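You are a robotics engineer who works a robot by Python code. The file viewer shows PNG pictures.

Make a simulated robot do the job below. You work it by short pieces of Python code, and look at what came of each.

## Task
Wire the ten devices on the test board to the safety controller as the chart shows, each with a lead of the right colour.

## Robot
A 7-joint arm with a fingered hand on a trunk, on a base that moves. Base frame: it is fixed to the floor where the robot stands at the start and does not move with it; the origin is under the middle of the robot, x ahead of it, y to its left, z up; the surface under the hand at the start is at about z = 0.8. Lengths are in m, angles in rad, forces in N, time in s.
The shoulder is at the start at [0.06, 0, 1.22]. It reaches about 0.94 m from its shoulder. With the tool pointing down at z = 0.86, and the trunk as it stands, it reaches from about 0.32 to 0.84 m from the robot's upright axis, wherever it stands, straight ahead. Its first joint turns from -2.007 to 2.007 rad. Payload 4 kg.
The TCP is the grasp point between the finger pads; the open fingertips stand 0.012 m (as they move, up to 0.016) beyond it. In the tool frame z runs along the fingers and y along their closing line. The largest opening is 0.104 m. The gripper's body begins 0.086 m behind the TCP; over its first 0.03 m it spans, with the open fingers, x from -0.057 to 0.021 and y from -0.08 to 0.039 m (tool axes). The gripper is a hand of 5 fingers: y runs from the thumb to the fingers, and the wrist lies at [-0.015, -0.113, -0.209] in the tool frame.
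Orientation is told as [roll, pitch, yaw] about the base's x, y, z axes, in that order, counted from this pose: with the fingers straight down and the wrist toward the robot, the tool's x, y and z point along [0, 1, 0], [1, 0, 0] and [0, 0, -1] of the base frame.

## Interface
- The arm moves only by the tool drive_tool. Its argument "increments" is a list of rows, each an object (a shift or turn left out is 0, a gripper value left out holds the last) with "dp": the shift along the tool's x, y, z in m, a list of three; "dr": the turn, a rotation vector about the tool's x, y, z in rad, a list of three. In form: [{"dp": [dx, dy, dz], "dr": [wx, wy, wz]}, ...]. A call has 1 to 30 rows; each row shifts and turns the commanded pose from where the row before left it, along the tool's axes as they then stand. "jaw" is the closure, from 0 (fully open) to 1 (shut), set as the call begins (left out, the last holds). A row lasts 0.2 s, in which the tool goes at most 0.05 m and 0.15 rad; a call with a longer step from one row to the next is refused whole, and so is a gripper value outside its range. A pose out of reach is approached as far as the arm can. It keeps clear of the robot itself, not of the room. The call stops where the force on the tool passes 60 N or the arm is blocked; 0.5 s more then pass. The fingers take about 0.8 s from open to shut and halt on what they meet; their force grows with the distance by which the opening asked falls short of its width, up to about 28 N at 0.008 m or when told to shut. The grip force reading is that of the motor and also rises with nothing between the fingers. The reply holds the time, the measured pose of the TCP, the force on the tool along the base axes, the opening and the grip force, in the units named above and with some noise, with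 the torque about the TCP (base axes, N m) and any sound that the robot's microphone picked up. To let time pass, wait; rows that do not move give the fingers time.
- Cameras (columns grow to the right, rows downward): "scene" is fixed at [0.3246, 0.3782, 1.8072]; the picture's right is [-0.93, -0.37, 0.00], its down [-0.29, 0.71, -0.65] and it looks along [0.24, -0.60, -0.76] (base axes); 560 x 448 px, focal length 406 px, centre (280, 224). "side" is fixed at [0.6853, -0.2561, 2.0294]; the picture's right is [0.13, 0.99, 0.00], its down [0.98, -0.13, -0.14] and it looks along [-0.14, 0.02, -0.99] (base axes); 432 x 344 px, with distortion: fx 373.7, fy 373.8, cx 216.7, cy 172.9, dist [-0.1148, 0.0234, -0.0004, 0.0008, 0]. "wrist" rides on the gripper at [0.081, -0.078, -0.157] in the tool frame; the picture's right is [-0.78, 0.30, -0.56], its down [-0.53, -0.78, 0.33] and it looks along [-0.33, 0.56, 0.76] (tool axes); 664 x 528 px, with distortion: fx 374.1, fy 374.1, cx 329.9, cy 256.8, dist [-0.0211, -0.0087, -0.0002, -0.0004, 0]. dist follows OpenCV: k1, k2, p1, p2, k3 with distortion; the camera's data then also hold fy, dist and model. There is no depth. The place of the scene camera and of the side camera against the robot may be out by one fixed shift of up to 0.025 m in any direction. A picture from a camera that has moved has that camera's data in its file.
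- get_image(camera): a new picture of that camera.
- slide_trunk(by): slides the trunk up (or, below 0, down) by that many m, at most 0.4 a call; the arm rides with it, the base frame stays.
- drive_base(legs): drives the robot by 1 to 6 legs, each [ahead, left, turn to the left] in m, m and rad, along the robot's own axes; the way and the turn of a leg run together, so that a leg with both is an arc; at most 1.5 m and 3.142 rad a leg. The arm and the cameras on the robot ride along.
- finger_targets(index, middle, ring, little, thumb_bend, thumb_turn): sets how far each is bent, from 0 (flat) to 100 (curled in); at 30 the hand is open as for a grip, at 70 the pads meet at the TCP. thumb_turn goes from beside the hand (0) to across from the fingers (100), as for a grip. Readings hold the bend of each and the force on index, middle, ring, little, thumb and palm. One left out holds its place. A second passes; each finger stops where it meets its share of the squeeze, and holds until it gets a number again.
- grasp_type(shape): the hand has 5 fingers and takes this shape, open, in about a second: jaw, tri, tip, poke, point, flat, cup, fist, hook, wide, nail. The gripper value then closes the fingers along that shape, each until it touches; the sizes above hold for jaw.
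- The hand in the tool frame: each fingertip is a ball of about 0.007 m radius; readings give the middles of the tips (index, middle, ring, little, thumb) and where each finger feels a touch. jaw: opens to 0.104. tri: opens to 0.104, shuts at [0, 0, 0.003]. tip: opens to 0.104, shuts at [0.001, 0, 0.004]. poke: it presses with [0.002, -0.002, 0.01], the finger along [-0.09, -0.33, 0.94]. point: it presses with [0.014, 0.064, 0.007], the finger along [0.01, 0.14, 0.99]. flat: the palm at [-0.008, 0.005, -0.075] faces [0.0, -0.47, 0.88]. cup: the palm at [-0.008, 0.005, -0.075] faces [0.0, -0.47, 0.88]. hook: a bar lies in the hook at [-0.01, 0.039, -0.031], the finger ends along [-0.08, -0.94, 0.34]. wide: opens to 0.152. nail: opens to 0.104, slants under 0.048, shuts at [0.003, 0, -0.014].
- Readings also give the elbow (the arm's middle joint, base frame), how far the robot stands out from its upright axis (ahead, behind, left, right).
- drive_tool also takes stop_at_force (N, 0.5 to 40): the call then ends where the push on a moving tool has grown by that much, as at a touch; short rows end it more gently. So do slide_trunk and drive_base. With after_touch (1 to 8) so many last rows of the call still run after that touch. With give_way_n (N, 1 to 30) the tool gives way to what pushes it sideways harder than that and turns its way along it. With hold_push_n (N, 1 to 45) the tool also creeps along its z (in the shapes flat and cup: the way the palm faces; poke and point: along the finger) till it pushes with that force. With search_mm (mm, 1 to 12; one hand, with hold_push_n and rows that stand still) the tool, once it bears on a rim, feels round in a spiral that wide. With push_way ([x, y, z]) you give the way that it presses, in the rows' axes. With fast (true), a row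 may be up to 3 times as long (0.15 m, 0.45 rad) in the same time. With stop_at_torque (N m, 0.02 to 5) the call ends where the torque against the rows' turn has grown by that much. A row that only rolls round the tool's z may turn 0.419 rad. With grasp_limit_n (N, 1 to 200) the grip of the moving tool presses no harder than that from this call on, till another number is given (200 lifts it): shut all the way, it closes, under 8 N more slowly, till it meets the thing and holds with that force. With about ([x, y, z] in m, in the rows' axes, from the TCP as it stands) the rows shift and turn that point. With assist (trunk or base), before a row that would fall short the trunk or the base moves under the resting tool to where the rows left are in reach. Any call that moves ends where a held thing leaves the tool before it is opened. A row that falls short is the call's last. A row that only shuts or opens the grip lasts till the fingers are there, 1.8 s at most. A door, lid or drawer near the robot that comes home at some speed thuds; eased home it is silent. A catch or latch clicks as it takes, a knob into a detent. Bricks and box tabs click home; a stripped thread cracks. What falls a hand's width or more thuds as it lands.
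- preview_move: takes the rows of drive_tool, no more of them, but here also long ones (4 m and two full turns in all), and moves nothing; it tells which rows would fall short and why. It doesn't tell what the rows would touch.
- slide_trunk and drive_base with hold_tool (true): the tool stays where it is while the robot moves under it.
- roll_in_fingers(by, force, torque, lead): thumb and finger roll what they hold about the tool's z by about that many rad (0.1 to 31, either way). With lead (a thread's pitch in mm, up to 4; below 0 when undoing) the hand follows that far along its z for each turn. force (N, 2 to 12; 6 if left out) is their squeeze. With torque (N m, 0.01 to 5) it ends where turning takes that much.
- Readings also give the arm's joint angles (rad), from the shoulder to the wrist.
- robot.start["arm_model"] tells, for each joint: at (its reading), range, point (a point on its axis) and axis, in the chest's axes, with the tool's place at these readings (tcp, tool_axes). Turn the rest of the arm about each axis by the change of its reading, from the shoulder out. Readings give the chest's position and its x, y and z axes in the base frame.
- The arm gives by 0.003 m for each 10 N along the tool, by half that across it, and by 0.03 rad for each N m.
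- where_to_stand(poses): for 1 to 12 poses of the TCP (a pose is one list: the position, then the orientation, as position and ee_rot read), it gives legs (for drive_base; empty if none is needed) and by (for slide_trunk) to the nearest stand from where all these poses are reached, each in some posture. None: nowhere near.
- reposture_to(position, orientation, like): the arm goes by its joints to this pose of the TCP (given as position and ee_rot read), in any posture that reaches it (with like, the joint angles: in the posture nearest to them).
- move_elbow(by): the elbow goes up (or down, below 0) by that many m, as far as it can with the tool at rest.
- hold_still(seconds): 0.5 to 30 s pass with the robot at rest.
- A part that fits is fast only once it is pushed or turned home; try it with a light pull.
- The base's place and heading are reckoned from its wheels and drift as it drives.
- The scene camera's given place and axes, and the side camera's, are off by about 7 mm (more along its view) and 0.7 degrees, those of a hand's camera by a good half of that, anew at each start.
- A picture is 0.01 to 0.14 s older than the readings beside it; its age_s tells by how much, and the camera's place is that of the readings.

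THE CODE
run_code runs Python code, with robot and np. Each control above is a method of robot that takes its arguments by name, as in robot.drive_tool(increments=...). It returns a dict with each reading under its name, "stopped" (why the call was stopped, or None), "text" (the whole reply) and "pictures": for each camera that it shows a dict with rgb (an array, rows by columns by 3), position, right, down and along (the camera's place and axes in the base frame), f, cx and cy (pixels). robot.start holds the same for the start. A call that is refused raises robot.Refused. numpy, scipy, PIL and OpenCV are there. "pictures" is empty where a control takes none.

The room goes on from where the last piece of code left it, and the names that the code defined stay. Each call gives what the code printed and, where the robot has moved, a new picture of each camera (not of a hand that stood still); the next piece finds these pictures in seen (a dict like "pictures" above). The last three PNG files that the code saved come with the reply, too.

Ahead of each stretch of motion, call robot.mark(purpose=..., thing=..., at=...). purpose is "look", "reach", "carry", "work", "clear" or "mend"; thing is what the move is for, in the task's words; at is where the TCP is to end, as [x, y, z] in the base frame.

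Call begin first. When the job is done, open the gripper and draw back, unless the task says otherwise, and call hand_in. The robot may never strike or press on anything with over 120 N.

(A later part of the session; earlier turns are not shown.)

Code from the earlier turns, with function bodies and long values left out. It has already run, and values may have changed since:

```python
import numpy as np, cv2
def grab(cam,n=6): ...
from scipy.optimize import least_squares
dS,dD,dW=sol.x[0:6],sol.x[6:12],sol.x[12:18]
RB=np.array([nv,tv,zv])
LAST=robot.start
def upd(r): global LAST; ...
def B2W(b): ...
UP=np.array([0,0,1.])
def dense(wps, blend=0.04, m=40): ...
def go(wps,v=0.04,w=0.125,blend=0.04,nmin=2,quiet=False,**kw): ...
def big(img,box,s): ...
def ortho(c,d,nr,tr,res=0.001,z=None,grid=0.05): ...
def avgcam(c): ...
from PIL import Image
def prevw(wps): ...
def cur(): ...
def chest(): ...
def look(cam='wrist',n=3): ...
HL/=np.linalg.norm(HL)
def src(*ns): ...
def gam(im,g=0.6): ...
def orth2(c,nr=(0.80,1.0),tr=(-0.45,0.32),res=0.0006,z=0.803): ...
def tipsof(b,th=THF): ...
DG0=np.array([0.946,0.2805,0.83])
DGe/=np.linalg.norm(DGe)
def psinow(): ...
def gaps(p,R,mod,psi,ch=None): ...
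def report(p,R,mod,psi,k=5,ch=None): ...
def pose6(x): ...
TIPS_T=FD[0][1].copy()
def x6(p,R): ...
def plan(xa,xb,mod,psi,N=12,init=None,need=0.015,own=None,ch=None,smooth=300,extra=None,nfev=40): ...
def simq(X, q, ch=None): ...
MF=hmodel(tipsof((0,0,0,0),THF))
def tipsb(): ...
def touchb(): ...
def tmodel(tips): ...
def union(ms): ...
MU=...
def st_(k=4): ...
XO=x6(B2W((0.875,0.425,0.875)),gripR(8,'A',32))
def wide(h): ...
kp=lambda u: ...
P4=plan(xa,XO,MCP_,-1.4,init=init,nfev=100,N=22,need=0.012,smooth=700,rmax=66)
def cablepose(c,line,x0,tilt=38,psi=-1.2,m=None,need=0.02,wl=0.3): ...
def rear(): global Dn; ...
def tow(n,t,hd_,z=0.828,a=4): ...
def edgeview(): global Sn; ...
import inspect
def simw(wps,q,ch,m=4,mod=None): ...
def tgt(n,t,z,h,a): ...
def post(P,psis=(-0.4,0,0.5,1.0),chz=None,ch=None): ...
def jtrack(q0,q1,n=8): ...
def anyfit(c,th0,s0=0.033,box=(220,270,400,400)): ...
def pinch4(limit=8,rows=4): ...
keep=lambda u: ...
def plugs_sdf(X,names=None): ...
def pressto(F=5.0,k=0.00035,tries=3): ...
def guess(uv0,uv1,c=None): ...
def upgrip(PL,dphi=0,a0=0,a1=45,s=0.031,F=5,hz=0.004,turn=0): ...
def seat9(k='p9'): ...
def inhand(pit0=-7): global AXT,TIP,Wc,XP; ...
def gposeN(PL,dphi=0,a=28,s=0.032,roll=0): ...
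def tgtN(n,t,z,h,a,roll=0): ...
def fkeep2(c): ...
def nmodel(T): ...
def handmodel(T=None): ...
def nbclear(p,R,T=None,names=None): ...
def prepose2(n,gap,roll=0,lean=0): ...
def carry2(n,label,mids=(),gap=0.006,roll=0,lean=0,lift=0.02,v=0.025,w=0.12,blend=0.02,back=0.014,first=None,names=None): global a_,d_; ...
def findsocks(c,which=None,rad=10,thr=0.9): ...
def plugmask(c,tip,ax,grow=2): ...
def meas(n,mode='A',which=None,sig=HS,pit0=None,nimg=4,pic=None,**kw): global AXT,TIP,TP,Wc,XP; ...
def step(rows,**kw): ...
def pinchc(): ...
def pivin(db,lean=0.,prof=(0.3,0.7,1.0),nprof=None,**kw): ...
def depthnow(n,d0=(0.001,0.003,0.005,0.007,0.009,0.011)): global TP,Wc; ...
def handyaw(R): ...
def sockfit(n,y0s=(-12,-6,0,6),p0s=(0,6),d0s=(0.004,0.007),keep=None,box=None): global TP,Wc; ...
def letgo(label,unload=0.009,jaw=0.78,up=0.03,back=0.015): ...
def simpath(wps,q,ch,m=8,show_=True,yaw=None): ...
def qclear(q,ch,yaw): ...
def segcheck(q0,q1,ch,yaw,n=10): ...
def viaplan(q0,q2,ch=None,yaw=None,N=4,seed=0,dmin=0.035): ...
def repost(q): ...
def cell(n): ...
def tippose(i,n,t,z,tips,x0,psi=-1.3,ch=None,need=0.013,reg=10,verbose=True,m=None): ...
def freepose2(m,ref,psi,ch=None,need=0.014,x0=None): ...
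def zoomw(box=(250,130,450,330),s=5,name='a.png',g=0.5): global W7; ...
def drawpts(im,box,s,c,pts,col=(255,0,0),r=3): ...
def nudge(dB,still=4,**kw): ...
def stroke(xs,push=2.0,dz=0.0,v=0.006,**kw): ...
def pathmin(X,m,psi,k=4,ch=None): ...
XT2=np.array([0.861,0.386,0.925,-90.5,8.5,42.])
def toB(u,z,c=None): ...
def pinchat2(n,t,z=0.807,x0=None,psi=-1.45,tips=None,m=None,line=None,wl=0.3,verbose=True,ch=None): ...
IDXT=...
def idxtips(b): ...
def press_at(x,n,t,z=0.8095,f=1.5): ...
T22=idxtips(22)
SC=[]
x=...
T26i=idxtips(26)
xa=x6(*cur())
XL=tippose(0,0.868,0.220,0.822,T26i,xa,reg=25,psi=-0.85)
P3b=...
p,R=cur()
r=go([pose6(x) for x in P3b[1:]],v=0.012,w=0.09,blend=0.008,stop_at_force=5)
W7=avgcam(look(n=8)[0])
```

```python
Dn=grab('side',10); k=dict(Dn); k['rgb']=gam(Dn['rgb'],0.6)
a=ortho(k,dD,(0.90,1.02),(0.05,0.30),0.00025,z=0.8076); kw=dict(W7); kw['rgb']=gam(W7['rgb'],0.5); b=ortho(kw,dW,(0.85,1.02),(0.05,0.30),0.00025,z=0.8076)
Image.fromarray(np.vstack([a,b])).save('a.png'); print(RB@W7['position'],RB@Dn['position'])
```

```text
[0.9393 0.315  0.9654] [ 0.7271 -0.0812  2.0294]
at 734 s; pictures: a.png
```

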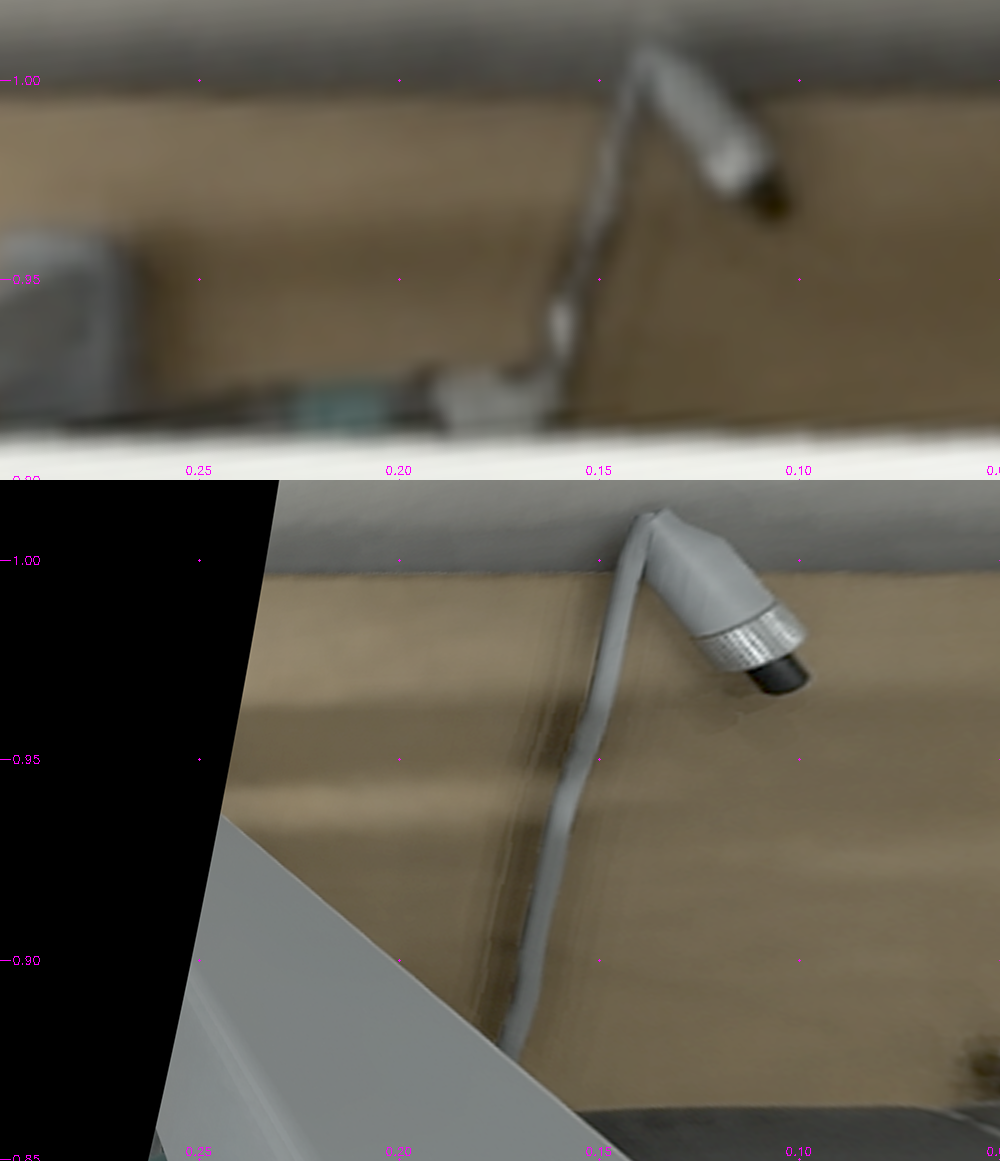

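```python
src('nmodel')
ims=[]
for k in ('Wn','Wn0','Wv1','Wk','Wq','Wh'):
    c=globals()[k]; im=gam(big(c['rgb'],(250,220,490,440),2),0.7); cv2.putText(im,k,(5,20),0,0.7,(255,0,0),2); ims.append(im)
Image.fromarray(np.vstack([np.hstack(ims[:3]),np.hstack(ims[3:])])).save('a.png')
```

```text
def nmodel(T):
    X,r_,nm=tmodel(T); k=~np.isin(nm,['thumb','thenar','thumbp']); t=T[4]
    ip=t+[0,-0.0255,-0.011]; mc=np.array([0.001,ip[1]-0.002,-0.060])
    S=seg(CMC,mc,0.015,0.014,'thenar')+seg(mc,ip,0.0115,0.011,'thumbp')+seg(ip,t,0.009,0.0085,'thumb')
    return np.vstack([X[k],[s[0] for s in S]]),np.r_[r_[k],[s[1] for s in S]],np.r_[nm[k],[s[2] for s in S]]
at 734 s; pictures: a.png
```

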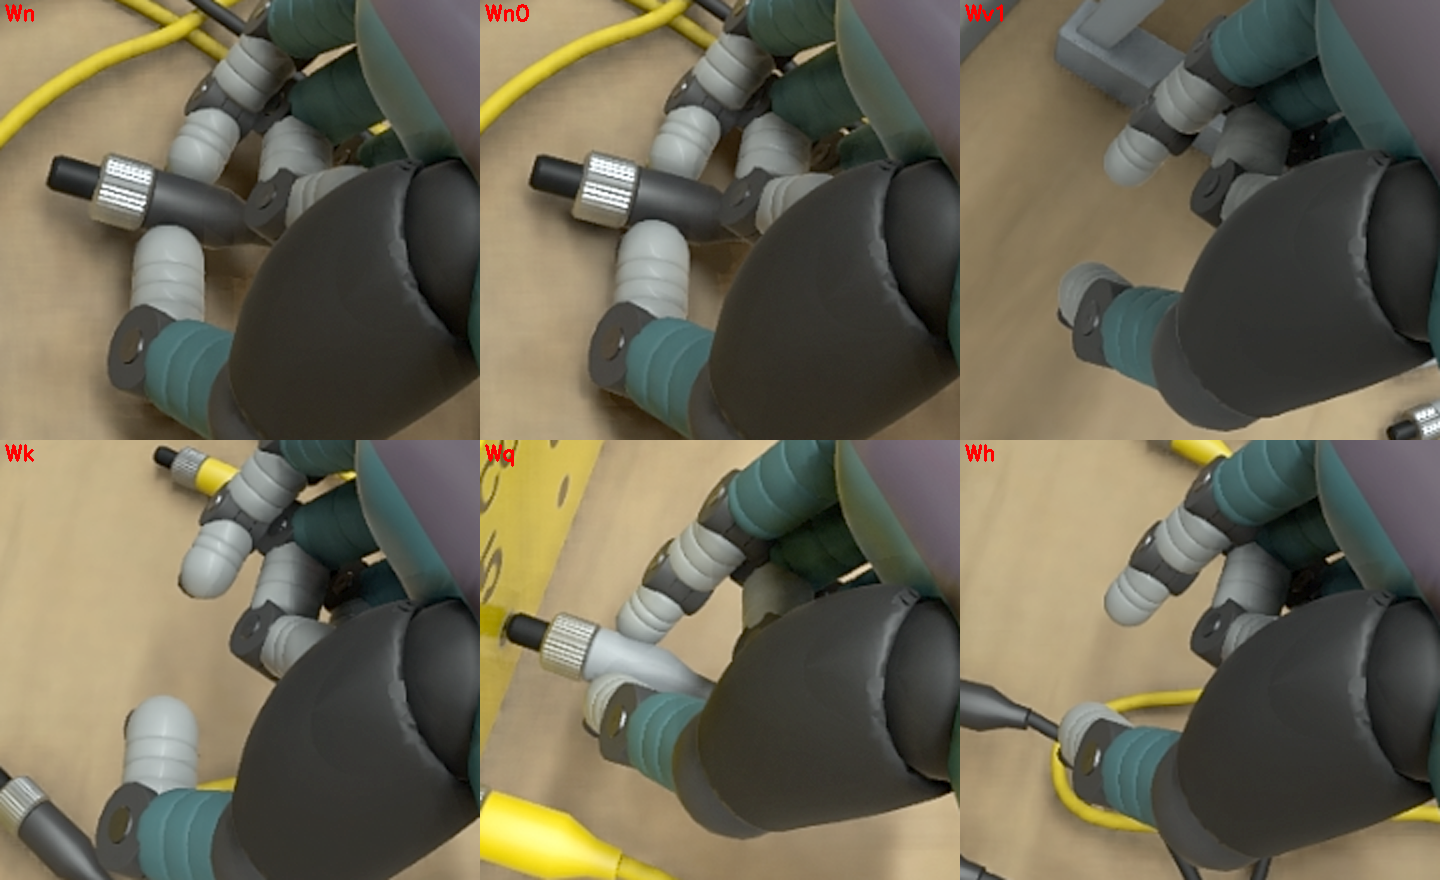

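```python
print(HL,DG0,DGe)
TW=TIPS_T.copy(); MW=tmodel(TW)
for t in (0.16,0.185,0.21):
    for n in (0.93,0.95,0.97):
        x=pinchat2(n,t,0.8085,x0=np.array([0.955,0.385,0.99,-108,32,55.]),psi=-1.5)
T=tipsof((0,15,0,0))
for n,t in ((0.98,0.12),(0.98,0.14),(0.96,0.15),(0.98,0.18),(0.98,0.22)):
    for ro in (90,):
        tippose(1,n,t,0.82,T,np.array([0.965,0.385,0.96,-90,28,ro*1.]),psi=-1.5,reg=5)
```

```text
[0.017  0.7552 0.6552] [0.946  0.2805 0.83  ] [-0.3141  0.      0.9494]
(0.93, 0.16) [0.886, 0.372, 0.915, -100.022, 19.426, 60.274] dz -1.2 line 46 lean 55 [('palm/foot', -4), ('mount/diag', -4), ('flange/diag', -4)]
(0.95, 0.16) [0.877, 0.367, 0.911, -92.413, 18.89, 62.102] dz -0.8 line 53 lean 56 [('flange/diag', -5), ('mount/diag', -5), ('palm/foot', -3)]
(0.97, 0.16) [0.956, 0.362, 0.941, -108.683, 25.597, 56.704] dz 1.0 line 39 lean 48 [('neck/diag', -20), ('palm/diag', -20), ('flange/diag', -20)]
(0.93, 0.185) [0.872, 0.378, 0.942, -95.548, 25.096, 53.844] dz -0.2 line 53 lean 46 [('flange/diag', 4), ('mount/diag', 4), ('palm/foot', 5)]
(0.95, 0.185) [0.862, 0.374, 0.93, -87.272, 22.741, 57.335] dz -0.4 line 60 lean 50 [('palm/foot', 2), ('forearm/board', 3), ('flange/diag', 4)]
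(0.97, 0.185) [0.864, 0.371, 0.921, -82.537, 20.882, 60.027] dz -0.5 line 64 lean 53 [('palm/foot', -2), ('flange/diag', -2), ('palm/diag', -2)]
(0.93, 0.21) [0.887, 0.382, 0.972, -98.388, 31.024, 43.454] dz 0.3 line 55 lean 35 [('thenar/diag', -4), ('palm/diag', -4), ('thumbp/diag', -3)]
(0.95, 0.21) [0.866, 0.375, 0.963, -85.443, 29.316, 46.856] dz 0.2 line 66 lean 39 [('thenar/diag', -5), ('palm/diag', -5), ('thumbp/diag', -4)]
(0.97, 0.21) [0.93, 0.41, 0.939, -100.743, 23.854, 53.431] dz -1.0 line 48 lean 47 [('palm/diag', -22), ('thenar/diag', -17), ('little/foot', -9)]
middle (0.98, 0.12) [0.945, 0.372, 0.952, -88.122, 26.167, 78.754] [('little_tip/table', -9), ('forearm/board', -4), ('little/table', 0), ('ring_tip/table', 0)]
middle (0.98, 0.14) [0.939, 0.375, 0.979, -86.632, 34.209, 95.628] [('little_tip/table', -8), ('ring_tip/table', -5), ('forearm/board', 0), ('little/table', 4)]
middle (0.96, 0.15) [0.95, 0.38, 0.99, -94.271, 37.265, 98.632] [('little_tip/table', -6), ('ring_tip/table', -5), ('forearm/board', 1), ('palm/diag', 1)]
middle (0.98, 0.18) [0.946, 0.383, 1.019, -87.993, 44.529, 94.619] [('ring_tip/table', -1), ('little_tip/table', 1), ('forearm/board', 5), ('little/foot', 5)]
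middle (0.98, 0.22) [0.952, 0.389, 1.049, -88.019, 56.549, 125.766] [('ring_tip/table', -2), ('ring/foot', 3), ('ring_tip/foot', 4), ('palm/diag', 5)]
at 734 s; pictures: none, as the robot has not moved
```

```python
print(report(*cur(),MU,psinow(),6))
def idxpose(n,t,z,h,x0,psi=-1.45,thz=0.8085,verbose=True):
    T,m=wide(h); own=np.isin(m[2],['index_tip','thumb'])
    def res(x):
        p,R=pose6(x); a=(p+T[[4,0]]@R.T)@RB.T; G,nm=gaps(p,R,m,psi); G[0,:len(own)][own]=1; G[0]+=0.008
        return np.r_[(a[1]-[n,t,z])*1e4,max(0,thz-a[0,2])*1e4,np.maximum(0,0.013-G).max(1)**1.5*1e4]
    s=least_squares(res,x0,x_scale=[.01,.01,.01,3,3,5]); p,R=pose6(s.x); a=(p+T[[4,0]]@R.T)@RB.T
    if verbose: print(h,(n,t),s.x.round(3).tolist(),'thumb',a[0].round(3),[r_ for r_ in report(p,R,m,psi,8) if r_[0] not in('thumb/table','index_tip/table')][:4])
    return s.x
for h in (0.02,0.03,0.04,0.05):
    for n,t in ((0.90,0.154),(0.915,0.151),(0.93,0.148)): idxpose(n,t,0.809,h,np.array([0.87,0.38,0.94,-93,23,54.]))
TW,MW=wide(0.014)
for n,t in ((0.92,0.187),(0.93,0.187),(0.94,0.187),(0.92,0.195),(0.93,0.195)): pinchat2(n,t,0.8085,tips=TW,m=MW)
```

```text
[('thumb/table', 7), ('thenar/diag', 8), ('little_tip/board', 9), ('thumbp/diag', 9), ('little/board', 10), ('flange/diag', 11)]
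0.02 (0.9, 0.154) [0.886, 0.375, 0.931, -103.748, 21.788, 54.038] thumb [0.929 0.183 0.808] [('mount/diag', -1), ('flange/diag', -1), ('palm/foot', 3), ('forearm/board', 5)]
0.02 (0.915, 0.151) [0.875, 0.374, 0.92, -97.201, 19.964, 57.695] thumb [0.941 0.182 0.808] [('palm/foot', -1), ('mount/diag', -1), ('cam/diag', -1), ('flange/diag', 3)]
0.02 (0.93, 0.148) [0.875, 0.369, 0.918, -93.373, 19.402, 58.411] thumb [0.954 0.181 0.808] [('mount/diag', -2), ('flange/diag', -2), ('palm/foot', 0), ('forearm/board', 0)]
0.03 (0.9, 0.154) [0.863, 0.373, 0.941, -96.095, 24.544, 53.708] thumb [0.937 0.202 0.808] [('mount/diag', -3), ('cam/diag', -3), ('forearm/board', 2), ('palm/foot', 6)]
0.03 (0.915, 0.151) [0.871, 0.375, 0.929, -94.658, 22.193, 57.339] thumb [0.952 0.199 0.808] [('mount/diag', 1), ('cam/diag', 1), ('palm/foot', 1), ('flange/diag', 3)]
0.03 (0.93, 0.148) [0.868, 0.371, 0.923, -90.37, 21.159, 59.006] thumb [0.964 0.198 0.808] [('palm/foot', 0), ('mount/diag', 0), ('flange/diag', 0), ('forearm/board', 1)]
0.04 (0.9, 0.154) [0.874, 0.377, 0.947, -97.384, 25.95, 52.53] thumb [0.95  0.217 0.808] [('mount/diag', 3), ('flange/diag', 3), ('neck/diag', 6), ('palm/foot', 6)]
0.04 (0.915, 0.151) [0.867, 0.376, 0.938, -92.026, 24.246, 55.345] thumb [0.961 0.217 0.808] [('palm/foot', 3), ('mount/diag', 4), ('flange/diag', 4), ('cam/diag', 5)]
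0.04 (0.93, 0.148) [0.863, 0.373, 0.929, -87.434, 22.712, 58.194] thumb [0.972 0.217 0.808] [('palm/foot', 2), ('forearm/board', 2), ('flange/diag', 3), ('cam/diag', 3)]
0.05 (0.9, 0.154) [0.875, 0.377, 0.957, -96.734, 29.434, 55.962] thumb [0.964 0.231 0.816] [('flange/diag', 1), ('thenar/diag', 1), ('thumbp/diag', 2), ('neck/diag', 2)]
0.05 (0.915, 0.151) [0.874, 0.377, 0.948, -92.366, 26.917, 55.236] thumb [0.973 0.233 0.811] [('thenar/diag', -1), ('flange/diag', -1), ('neck/diag', -1), ('thumbp/diag', 0)]
0.05 (0.93, 0.148) [0.921, 0.359, 0.978, -101.019, 33.998, 50.407] thumb [0.996 0.224 0.818] [('neck/diag', -31), ('flange/diag', -24), ('palm/diag', -18), ('forearm/board', -7)]
(0.92, 0.187) [0.875, 0.378, 0.95, -98.741, 26.207, 50.387] dz -0.3 line 52 lean 43 [('mount/diag', 4), ('flange/diag', 4), ('neck/diag', 7)]
(0.93, 0.187) [0.869, 0.379, 0.942, -94.618, 24.816, 53.087] dz -0.3 line 55 lean 46 [('palm/foot', 5), ('flange/diag', 6), ('mount/diag', 6)]
(0.94, 0.187) [0.861, 0.375, 0.938, -89.215, 23.84, 53.642] dz -0.5 line 60 lean 47 [('forearm/board', 4), ('palm/foot', 5), ('flange/diag', 6)]
(0.92, 0.195) [0.87, 0.381, 0.955, -96.991, 27.085, 48.522] dz -0.3 line 55 lean 41 [('mount/diag', 7), ('flange/diag', 7), ('palm/foot', 8)]
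(0.93, 0.195) [0.863, 0.379, 0.95, -92.298, 26.219, 50.694] dz -0.2 line 58 lean 43 [('palm/foot', 7), ('flange/diag', 8), ('mount/diag', 8)]
at 734 s; pictures: none, as the robot has not moved
```

```python
TW,MW=wide(0.04); XG=idxpose(0.905,0.154,0.8085,0.04,np.array([0.872,0.377,0.945,-96,25.5,53.]))
XGh=idxpose(0.907,0.152,0.826,0.04,XG+[-0.005,0.006,-0.005,1,-5,-3],thz=0.825)
print(pathmin([x6(*cur()),XGh],MW,-1.45),[report(p,R,MW,-1.45,3) for p,R in dense([pose6(XGh),pose6(XG)],0.006,m=2)])
r=upd(robot.grasp_type(shape='tip')); print(r['bend'],r['finger forces'],r['ft_force'])
r=go([pose6(XGh)],v=0.005,w=0.04,stop_at_force=4,jaw=0.365); st_(); print(tipsb()[[0,4]],r['finger_gap'])
W7=avgcam(look(n=8)[0]); Image.fromarray(gam(big(W7['rgb'],(140,180,480,480),3),0.5)).save('a.png'); Image.fromarray(orth2(W7,nr=(0.85,1.02),tr=(0.05,0.30),res=0.00025,z=0.8066)).save('b.png')
```

```text
0.04 (0.905, 0.154) [0.873, 0.378, 0.943, -95.934, 25.555, 54.212] thumb [0.955 0.218 0.808] [('flange/diag', 3), ('mount/diag', 3), ('palm/foot', 4), ('neck/diag', 6)]
0.04 (0.907, 0.152) [0.869, 0.384, 0.945, -94.76, 22.48, 58.168] thumb [0.957 0.215 0.825] [('flange/diag', 6), ('cam/diag', 6), ('neck/diag', 6), ('thenar/diag', 8)]
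[((6, 'flange/diag'), 3), ((7, 'flange/diag'), 2), ((9, 'flange/diag'), 1), ((11, 'flange/diag'), 0)] [[('flange/diag', 6), ('cam/diag', 6), ('neck/diag', 6)], [('flange/diag', 5), ('cam/diag', 6), ('neck/diag', 6)], [('thumb/table', 1), ('index_tip/table', 2), ('flange/diag', 3)]]
[31.0, 90.0, 93.0, 92.0, 32.0, 89.0] [0.0, 0.0, 0.0, 0.0, 0.0, 0.1] [0.5, 0.2, 0.1]
rows 12 err mm [ 1.1  1.5 -0.1] deg 0.15
TCP(board) [0.9309 0.1866 0.8278] {'t': 737.7, 'stopped': None, 'ft_force': [-0.1, 0.3, -0.9], 'finger_gap': 0.0663, 'grip_force': 0.2, 'joint angles': [-1.11, 1.682, -1.374, 1.206, 0.508, 1.272, 2.77]}
x [0.87, 0.385, 0.945, -94.778, 22.343, 58.111] psi -1.48 chest z 1.063 [('thenar/diag', 5), ('neck/diag', 5), ('flange/diag', 6), ('thumbp/diag', 6)] F [-0.2  0.3 -0.9] ff [0.1, 0.0, 0.0, 0.1, 0.0, 0.1]
[[0.9082 0.1534 0.8261]
 [0.9577 0.2169 0.8246]] 0.0663
at 738 s; pictures: scene, wrist, side, a.png, b.png
```

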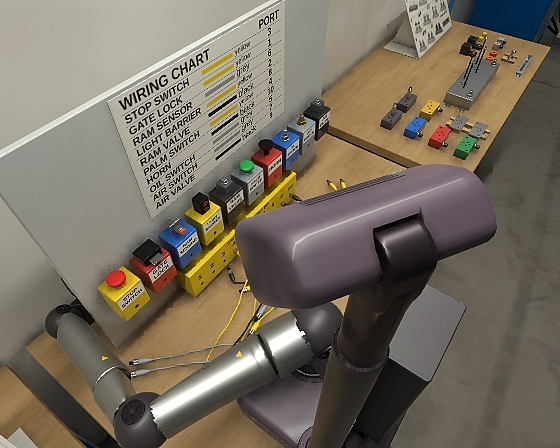

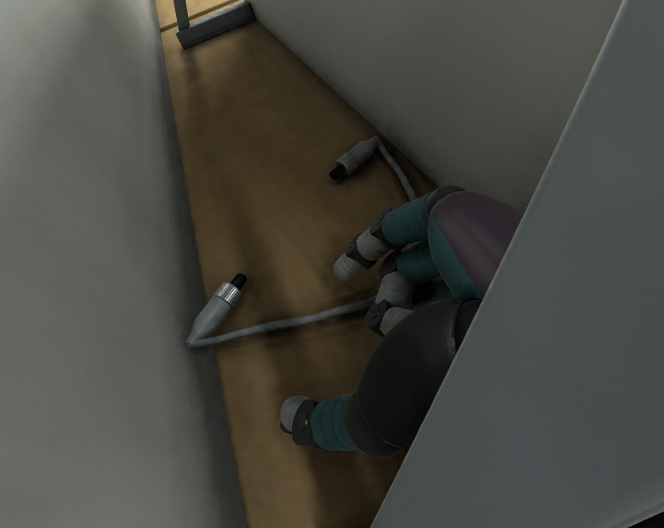

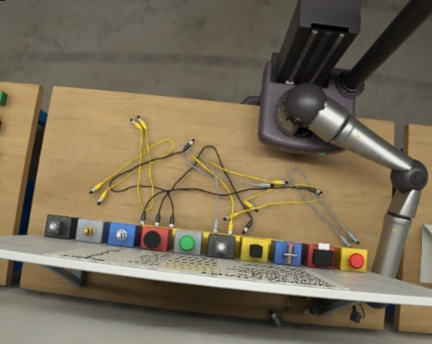

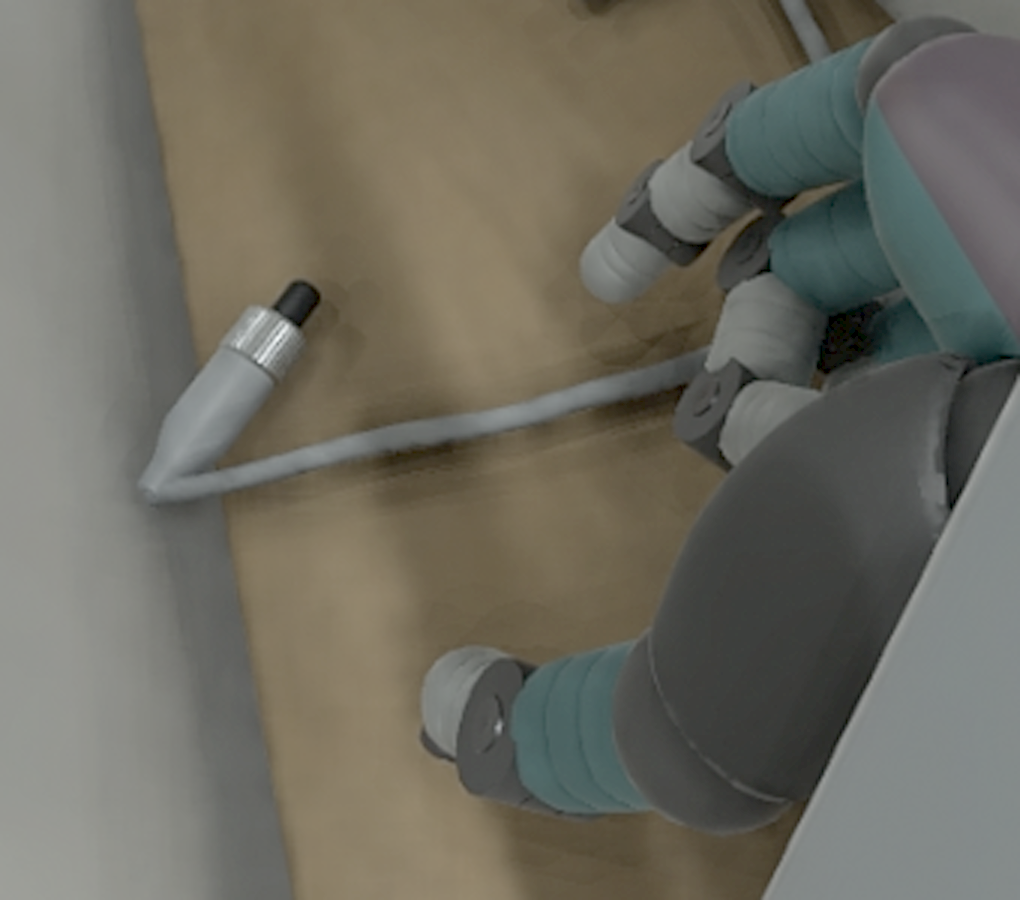

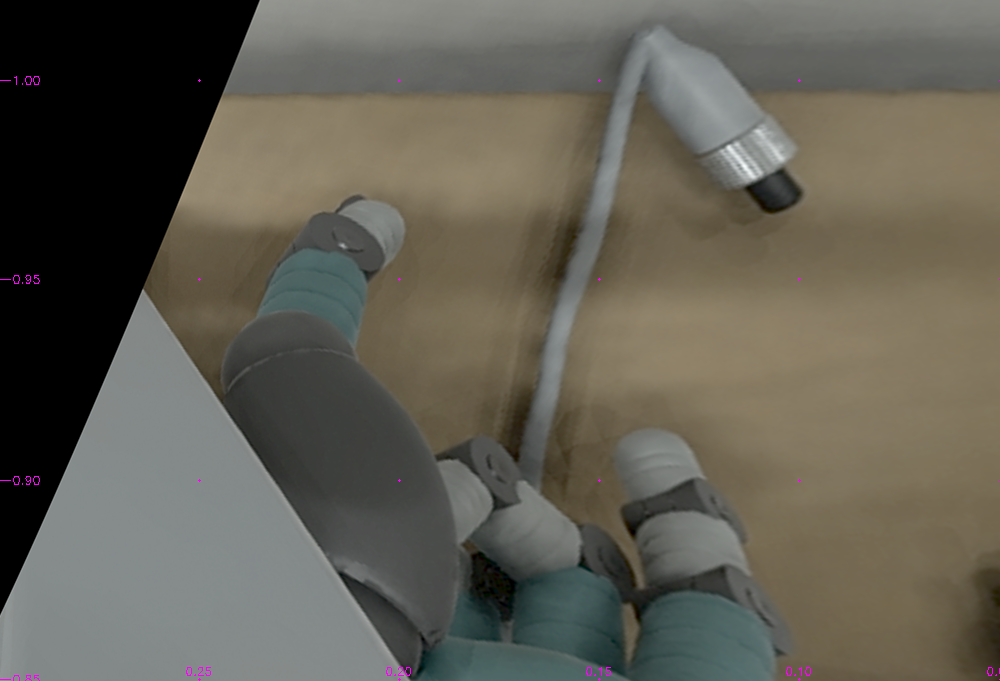

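```python
CHW,YW=chest(); TW=np.array(LAST['fingertips']); MW=tmodel(TW); print(TW)
def lowparts(x,m):
    p,R=pose6(x); X=(p+m[0]@R.T)@RB.T
    for a in ('index','middle','ring','little','palm'):
        k=np.where(m[2]==a)[0]; j=k[np.argmin(X[k,2]-m[1][k])]; print('   ',a,X[j].round(3),'bottom %.1f'%((X[j,2]-m[1][j]-0.8)*1e3))
lowparts(XG,MW)
TF,MF_=wide(0.0095)
for c in ((0.93,0.195),(0.925,0.203),(0.935,0.20)):
    x=pinchat2(*c,0.8085,tips=TF,m=MF_); lowparts(x,MF_)
```

```text
[[ 0.      0.04    0.0042]
 [-0.0089 -0.0039 -0.0469]
 [-0.0252 -0.0072 -0.0546]
 [-0.0351 -0.0083 -0.0628]
 [-0.0007 -0.0405  0.0027]]
    index [0.891 0.158 0.824] bottom 15.5
    middle [0.905 0.204 0.826] bottom 18.0
    ring [0.894 0.217 0.819] bottom 11.5
    little [0.884 0.226 0.818] bottom 9.9
    palm [0.85  0.238 0.837] bottom 22.2
(0.93, 0.195) [0.862, 0.38, 0.948, -91.659, 25.548, 50.036] dz -0.2 line 60 lean 43 [('palm/foot', 8), ('forearm/board', 9), ('flange/diag', 9)]
    index [0.91  0.182 0.822] bottom 14.3
    middle [0.904 0.21  0.828] bottom 19.6
    ring [0.891 0.223 0.822] bottom 14.3
    little [0.881 0.23  0.821] bottom 12.7
    palm [0.847 0.239 0.843] bottom 27.8
(0.925, 0.203) [0.856, 0.381, 0.956, -90.666, 27.185, 47.415] dz -0.1 line 62 lean 40 [('thenar/diag', 9), ('forearm/board', 9), ('flange/board', 10)]
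    index [0.906 0.189 0.823] bottom 14.6
    middle [0.899 0.217 0.829] bottom 21.0
    ring [0.886 0.229 0.825] bottom 16.7
    little [0.875 0.236 0.824] bottom 15.7
    palm [0.842 0.242 0.847] bottom 32.3
(0.935, 0.2) [0.863, 0.38, 0.952, -89.956, 26.453, 48.778] dz -0.1 line 62 lean 42 [('thenar/diag', 8), ('palm/diag', 8), ('flange/diag', 8)]
    index [0.916 0.186 0.822] bottom 14.4
    middle [0.909 0.214 0.828] bottom 20.3
    ring [0.895 0.226 0.824] bottom 15.5
    little [0.885 0.233 0.822] bottom 14.2
    palm [0.851 0.24  0.845] bottom 30.1
at 738 s; pictures: none, as the robot has not moved
```

```python
T14,M14=wide(0.014); XF=pinchat2(0.931,0.194,0.809,tips=T14,m=M14)
e=np.array([0.9082,0.1534,0.8261])-RB@(pose6(XGh)[0]+pose6(XGh)[1]@TW[0]); print('tracking offset',e.round(4))
p,R=pose6(XG)
r=go([(p+UP*0.0005,R)],v=0.004,w=0.03,stop_at_force=2.5); st_(6); print(tipsb()[[0,4]],touchb())
W7=avgcam(look(n=6)[0]); Image.fromarray(gam(big(W7['rgb'],(140,180,480,480),3),0.5)).save('a.png')
```

```text
(0.931, 0.194) [0.863, 0.379, 0.948, -92.059, 25.904, 51.275] dz -0.2 line 58 lean 44 [('palm/foot', 7), ('flange/diag', 8), ('mount/diag', 8)]
tracking offset [0.0011 0.0014 0.    ]
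rows 6 err mm [-0.4  1.   0.4] deg 0.29
TCP(board) [0.9273 0.1882 0.812 ] {'t': 739.5, 'stopped': None, 'ft_force': [0.1, 0.3, -0.5], 'finger_gap': 0.0663, 'grip_force': 0.3, 'joint angles': [-1.093, 1.655, -1.332, 1.211, 0.532, 1.257, 2.719]}
x [0.872, 0.379, 0.945, -96.001, 25.811, 54.303] psi -1.41 chest z 1.063 [('index_tip/table', 2), ('thumb/table', 2), ('mount/diag', 4), ('flange/diag', 4), ('palm/foot', 5), ('thenar/diag', 6)] F [ 0.   0.3 -0.5] ff [0.1, 0.0, 0.0, 0.1, 0.1, 0.0]
[[0.9046 0.1551 0.8093]
 [0.9537 0.2189 0.8094]] []
at 739 s; pictures: scene, wrist, side, a.png
```

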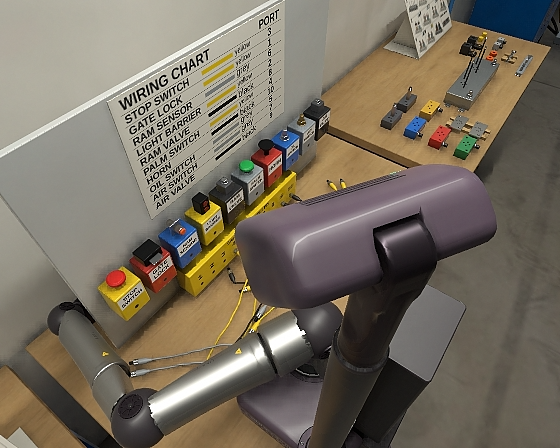

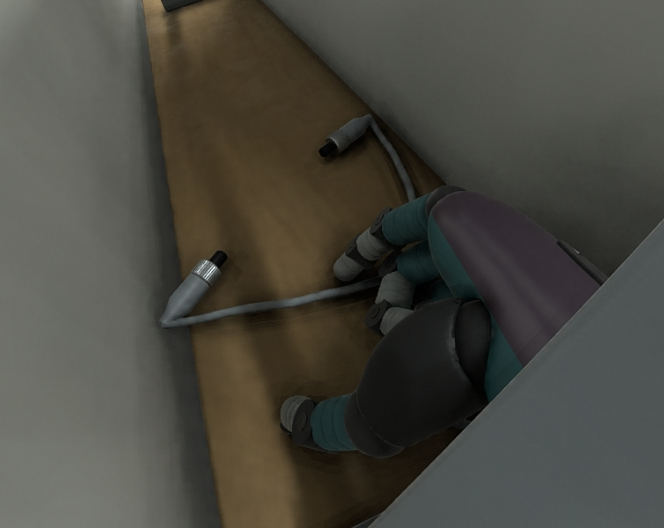

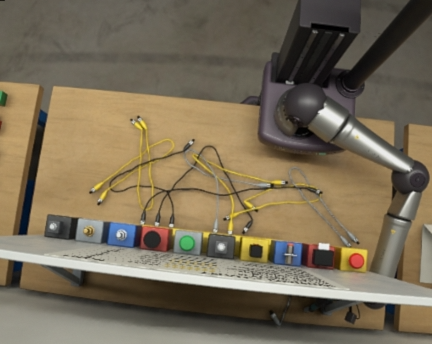

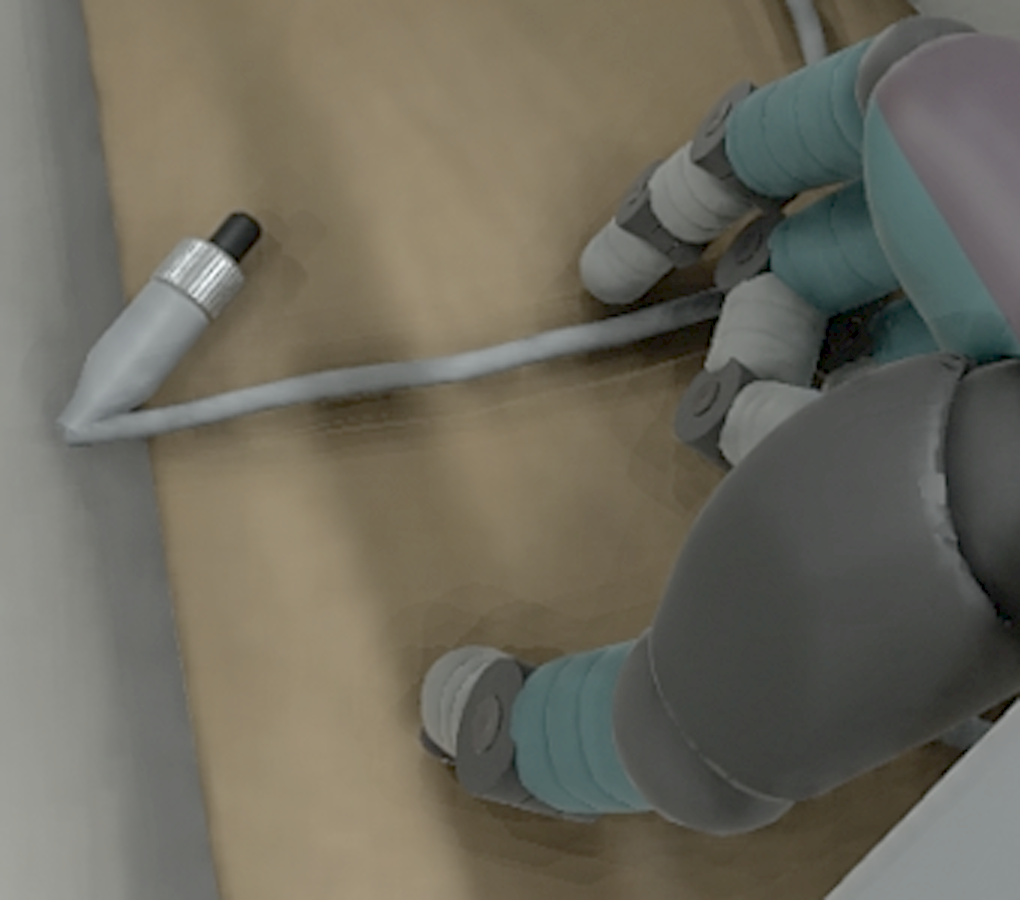

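```python
r=nudge([0,0,-0.002],still=3); print(tipsb()[[0,4]])
z0=tipsb()[[0,4],2].mean()
XF=pinchat2(0.931,0.194,min(z0,0.8085),tips=T14,m=M14)
r=go([pose6(XF)],v=0.002,w=0.015,nmin=5,jaw=0.8); st_(6); print(tipsb()[[0,4]],touchb(),r['finger_gap'])
W7=avgcam(look(n=8)[0]); Image.fromarray(gam(big(W7['rgb'],(140,180,480,480),3),0.5)).save('a.png'); Image.fromarray(orth2(W7,nr=(0.85,1.02),tr=(0.05,0.30),res=0.00025,z=0.8066)).save('b.png')
```

```text
None meanF [-0.36  0.11  1.94] M [0.09, -0.1, 0.05] ff [0.1, 0.1, 0.0, 0.0, 2.5, 0.0] tips [[0.9044, 0.1549, 0.8083], [0.8981, 0.2162, 0.8369]] [None, None, None, None, [0.959, 0.2198, 0.8]]
[[0.9044 0.1549 0.8083]
 [0.9548 0.2181 0.8088]]
(0.931, 0.194) [0.863, 0.379, 0.948, -92.073, 25.905, 51.157] dz -0.2 line 58 lean 44 [('palm/foot', 7), ('flange/diag', 8), ('mount/diag', 8)]
rows 9 err mm [ 1.2 -0.6 -0.2] deg 0.19
TCP(board) [0.9301 0.1946 0.8111] {'t': 743.0, 'stopped': 'stopped in row 9: the held thing left the tool; the commanded pose is now the measured one', 'ft_force': [-0.9, -1.0, 3.5], 'finger_gap': 0.0208, 'grip_force': 0.1, 'joint angles': [-1.115, 1.635, -1.314, 1.246, 0.518, 1.192, 2.628]}
x [0.865, 0.379, 0.947, -92.085, 25.752, 51.039] psi -1.38 chest z 1.063 [('index_tip/table', 2), ('thumb/table', 3), ('flange/diag', 7), ('palm/foot', 7), ('forearm/board', 8), ('mount/diag', 8)] F [-0.6 -1.2  3.5] ff [0.0, 0.0, 0.0, 0.0, 3.6, 0.0]
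[[0.9226 0.1778 0.809 ]
 [0.9421 0.2069 0.8097]] [None, None, None, None, [0.944, 0.2078, 0.8]] 0.0208
at 743 s; pictures: scene, wrist, side, a.png, b.png
```

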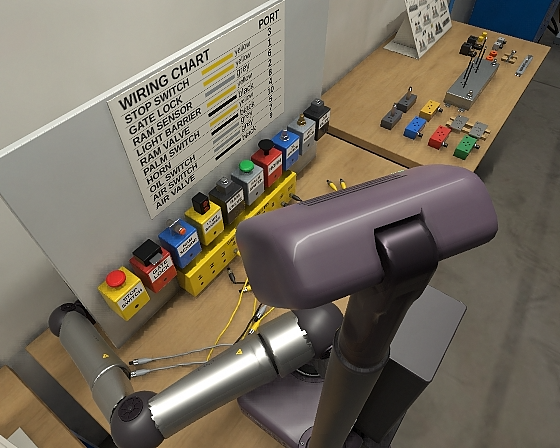

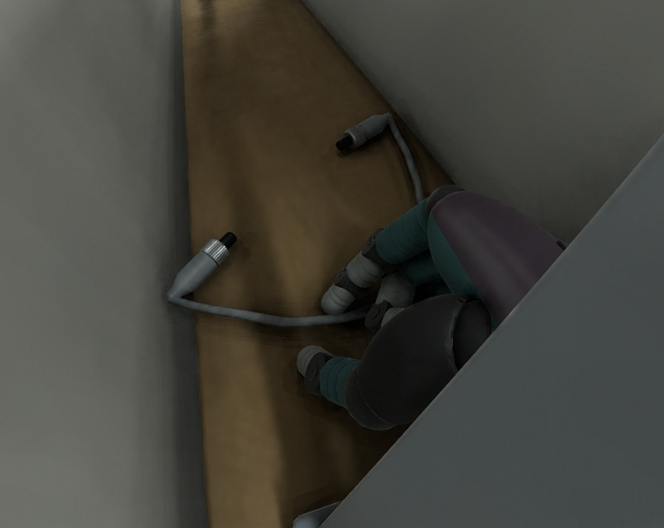

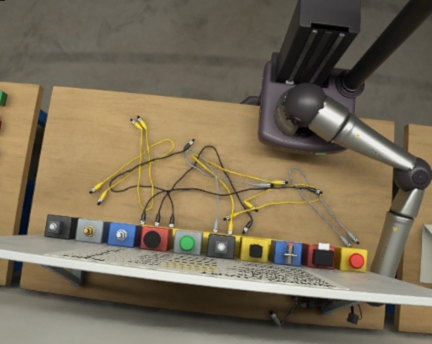

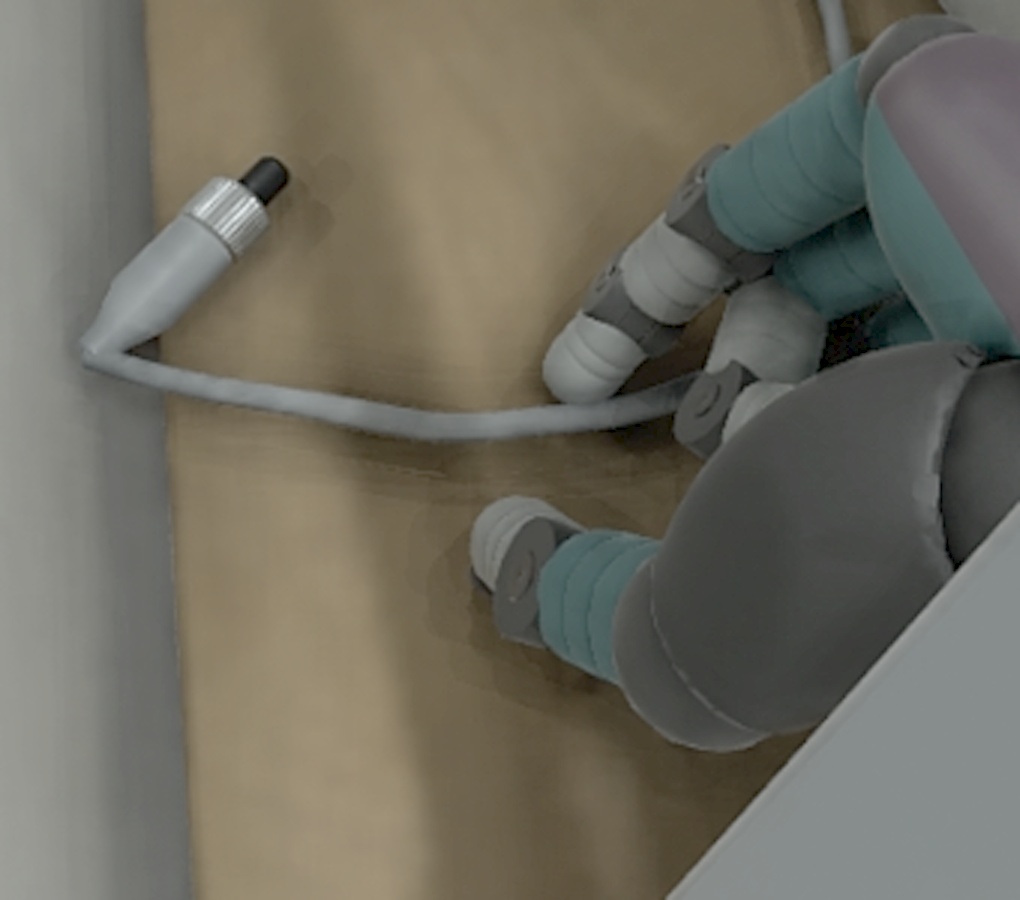

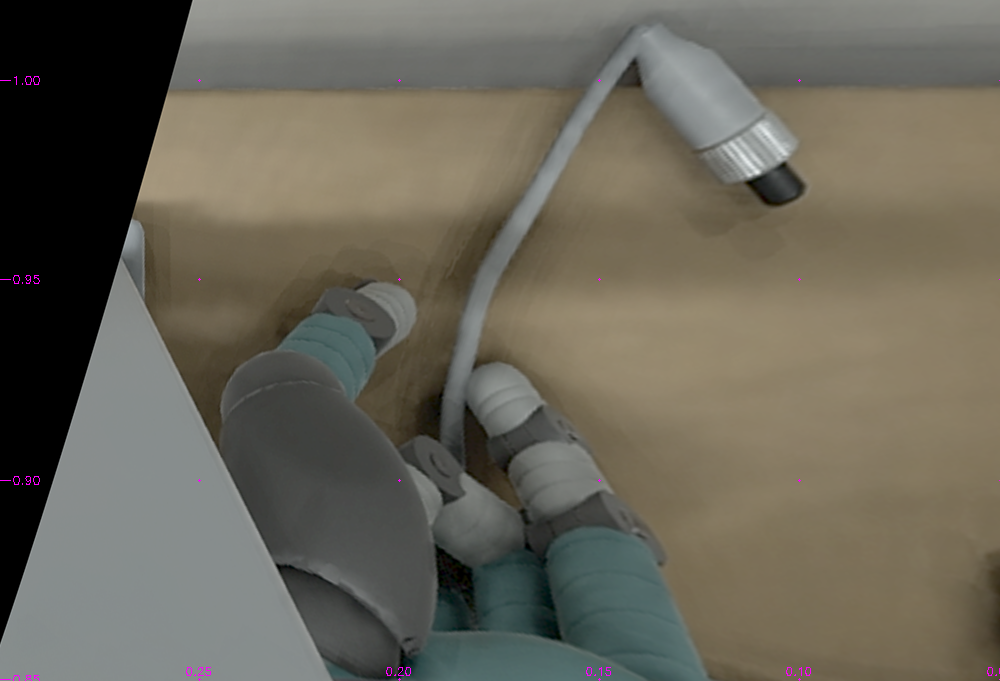

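```python
CHW,YW=chest()
s=inspect.getsource(pinchat2).replace("ch=None):","ch=None,dzt=0.0):").replace("d[2]*1e4,0 if","(d[2]-dzt)*1e4,0 if"); exec(s)
TN=np.array(LAST['fingertips']); MW=tmodel(TN)
XF2=pinchat2(0.931,0.194,0.8083,tips=TN,m=MW,dzt=0.0023,x0=x6(*cur()),psi=-1.38)
TF,MC=wide(0.0095); print(XO,len(P4))
init=[XF2,[0.866,0.386,0.945,-92.5,22,48],[0.866,0.394,0.938,-92.5,17,43],[0.865,0.40,0.93,-92,12.5,39],[0.864,0.405,0.922,-91.3,8.5,35],[0.871,0.42,0.922,-93.4,4.5,29],[0.871,0.438,0.93,-93.434,3.41,26.176],[0.869,0.465,0.942,-92.7,5,26.5],[0.867,0.49,0.955,-91.946,7.252,26.838],[0.851,0.516,0.979,-85.665,16.354,29.349],[0.81,0.522,1.01,-74,25,35],XO]
P4=plan(XF2,XO,MC,-1.4,init=init,nfev=100,N=22,need=0.012,smooth=700,rmax=66)
print(pathmin(P4,MC,-1.4,10)); print([(RB@pose6(x)[0]).round(3).tolist() for x in P4[::2]])
for q_,s_ in simq(list(P4[1:]),np.array(LAST['joint angles']))[::4]: print('   ',q_.round(2),round(s_,2))
r=prevw([pose6(x) for x in P4[1:]])
```

```text
(0.931, 0.194) [0.867, 0.378, 0.952, -93.43, 27.599, 51.796] dz 1.8 line 55 lean 44 [('palm/foot', 5), ('mount/diag', 6), ('flange/diag', 6)]
[  0.7371   0.5181   1.0458 -56.2132  33.7679  40.4571] 23
cost 401.5
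[0.867, 0.378, 0.952, -93.43, 27.599, 51.796] [('index_tip/table', 0), ('thumb/table', 1), ('palm/foot', 5)]
[0.864, 0.384, 0.95, -93.374, 23.905, 50.441] [('thumb/table', 9), ('index_tip/table', 9), ('flange/diag', 10)]
[0.863, 0.388, 0.947, -93.08, 21.001, 48.686] [('palm/diag', 12), ('palm/board', 12), ('thumb/table', 12)]
[0.862, 0.391, 0.942, -92.643, 18.576, 46.701] [('palm/board', 11), ('palm/diag', 12), ('thenar/diag', 13)]
[0.862, 0.394, 0.938, -92.165, 16.411, 44.555] [('palm/board', 11), ('palm/diag', 11), ('thenar/diag', 13)]
[0.862, 0.396, 0.933, -91.714, 14.364, 42.269] [('palm/diag', 11), ('palm/board', 11), ('thenar/diag', 12)]
[0.863, 0.399, 0.929, -91.338, 12.346, 39.833] [('palm/diag', 11), ('palm/board', 11), ('thenar/diag', 12)]
[0.863, 0.401, 0.925, -91.087, 10.321, 37.218] [('palm/diag', 11), ('palm/board', 11), ('thenar/diag', 12)]
[0.864, 0.405, 0.922, -91.018, 8.313, 34.394] [('palm/diag', 10), ('palm/board', 11), ('thenar/diag', 11)]
[0.865, 0.41, 0.92, -91.18, 6.448, 31.393] [('palm/diag', 10), ('thenar/diag', 10), ('palm/board', 10)]
[0.867, 0.418, 0.92, -91.579, 4.951, 28.575] [('thenar/diag', 9), ('palm/board', 9), ('palm/diag', 9)]
[0.869, 0.428, 0.922, -92.157, 3.928, 26.947] [('palm/diag', 8), ('thenar/diag', 8), ('palm/board', 8)]
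[0.871, 0.442, 0.926, -92.876, 3.493, 26.672] [('palm/diag', 8), ('thenar/diag', 8), ('palm/board', 8)]
[0.871, 0.457, 0.932, -93.489, 3.789, 27.522] [('palm/board', 7), ('palm/diag', 7), ('thenar/diag', 7)]
[0.871, 0.473, 0.941, -93.607, 4.984, 28.278] [('palm/board', 7), ('thumbp/diag', 7), ('palm/diag', 7)]
[0.868, 0.488, 0.952, -92.516, 7.362, 27.776] [('palm/board', 7), ('palm/diag', 7), ('thumb/diag', 7)]
[0.863, 0.5, 0.963, -89.938, 10.598, 26.724] [('palm/board', 9), ('thumb/foot', 9), ('index/diag', 10)]
[0.853, 0.509, 0.975, -86.12, 14.455, 26.531] [('index_tip/diag', 10), ('index/diag', 10), ('palm/board', 10)]
[0.838, 0.514, 0.988, -81.224, 18.273, 27.983] [('palm/board', 13), ('little/board', 16), ('index/diag', 21)]
[0.818, 0.517, 1.002, -75.59, 22.112, 30.447] [('palm/board', 16), ('little/board', 18), ('ring/board', 27)]
[0.794, 0.518, 1.016, -69.423, 25.981, 33.517] [('palm/board', 22), ('little/board', 23), ('ring/board', 25)]
[0.767, 0.519, 1.031, -62.906, 29.87, 36.916] [('palm/board', 26), ('ring/board', 28), ('wrist/sign', 29)]
[0.737, 0.518, 1.046, -56.213, 33.768, 40.457] [('wrist/sign', 30), ('palm/board', 37), ('forearm/sign', 39)]
[((0, 'index_tip/table'), 0), ((2, 'index_tip/table'), 1), ((3, 'index_tip/table'), 2), ((5, 'thumb/table'), 3), ((6, 'palm/diag'), 84), ((6, 'palm/diag'), 85), ((6, 'palm/diag'), 86), ((6, 'palm/diag'), 87), ((6, 'thenar/diag'), 74), ((6, 'thenar/diag'), 75)]
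[[0.929, 0.196, 0.81], [0.923, 0.193, 0.823], [0.921, 0.192, 0.825], [0.92, 0.192, 0.825], [0.917, 0.192, 0.828], [0.911, 0.2, 0.833], [0.907, 0.221, 0.842], [0.907, 0.254, 0.853], [0.911, 0.294, 0.854], [0.916, 0.334, 0.853], [0.907, 0.376, 0.862], [0.875, 0.425, 0.875]]
    [-1.12  1.64 -1.32  1.23  0.5   1.24  2.64] -1.41
    [-1.12  1.69 -1.34  1.19  0.39  1.3   2.52] -1.44
    [-1.11  1.71 -1.33  1.13  0.28  1.39  2.38] -1.44
    [-1.09  1.69 -1.34  0.97  0.24  1.59  2.34] -1.42
    [-1.14  1.6  -1.3   0.91  0.31  1.55  2.31] -1.34
    [-1.4   1.42 -1.26  1.25  0.42  1.1   2.22] -1.24
every row is in reach
at 743 s; pictures: scene, wrist, side
```

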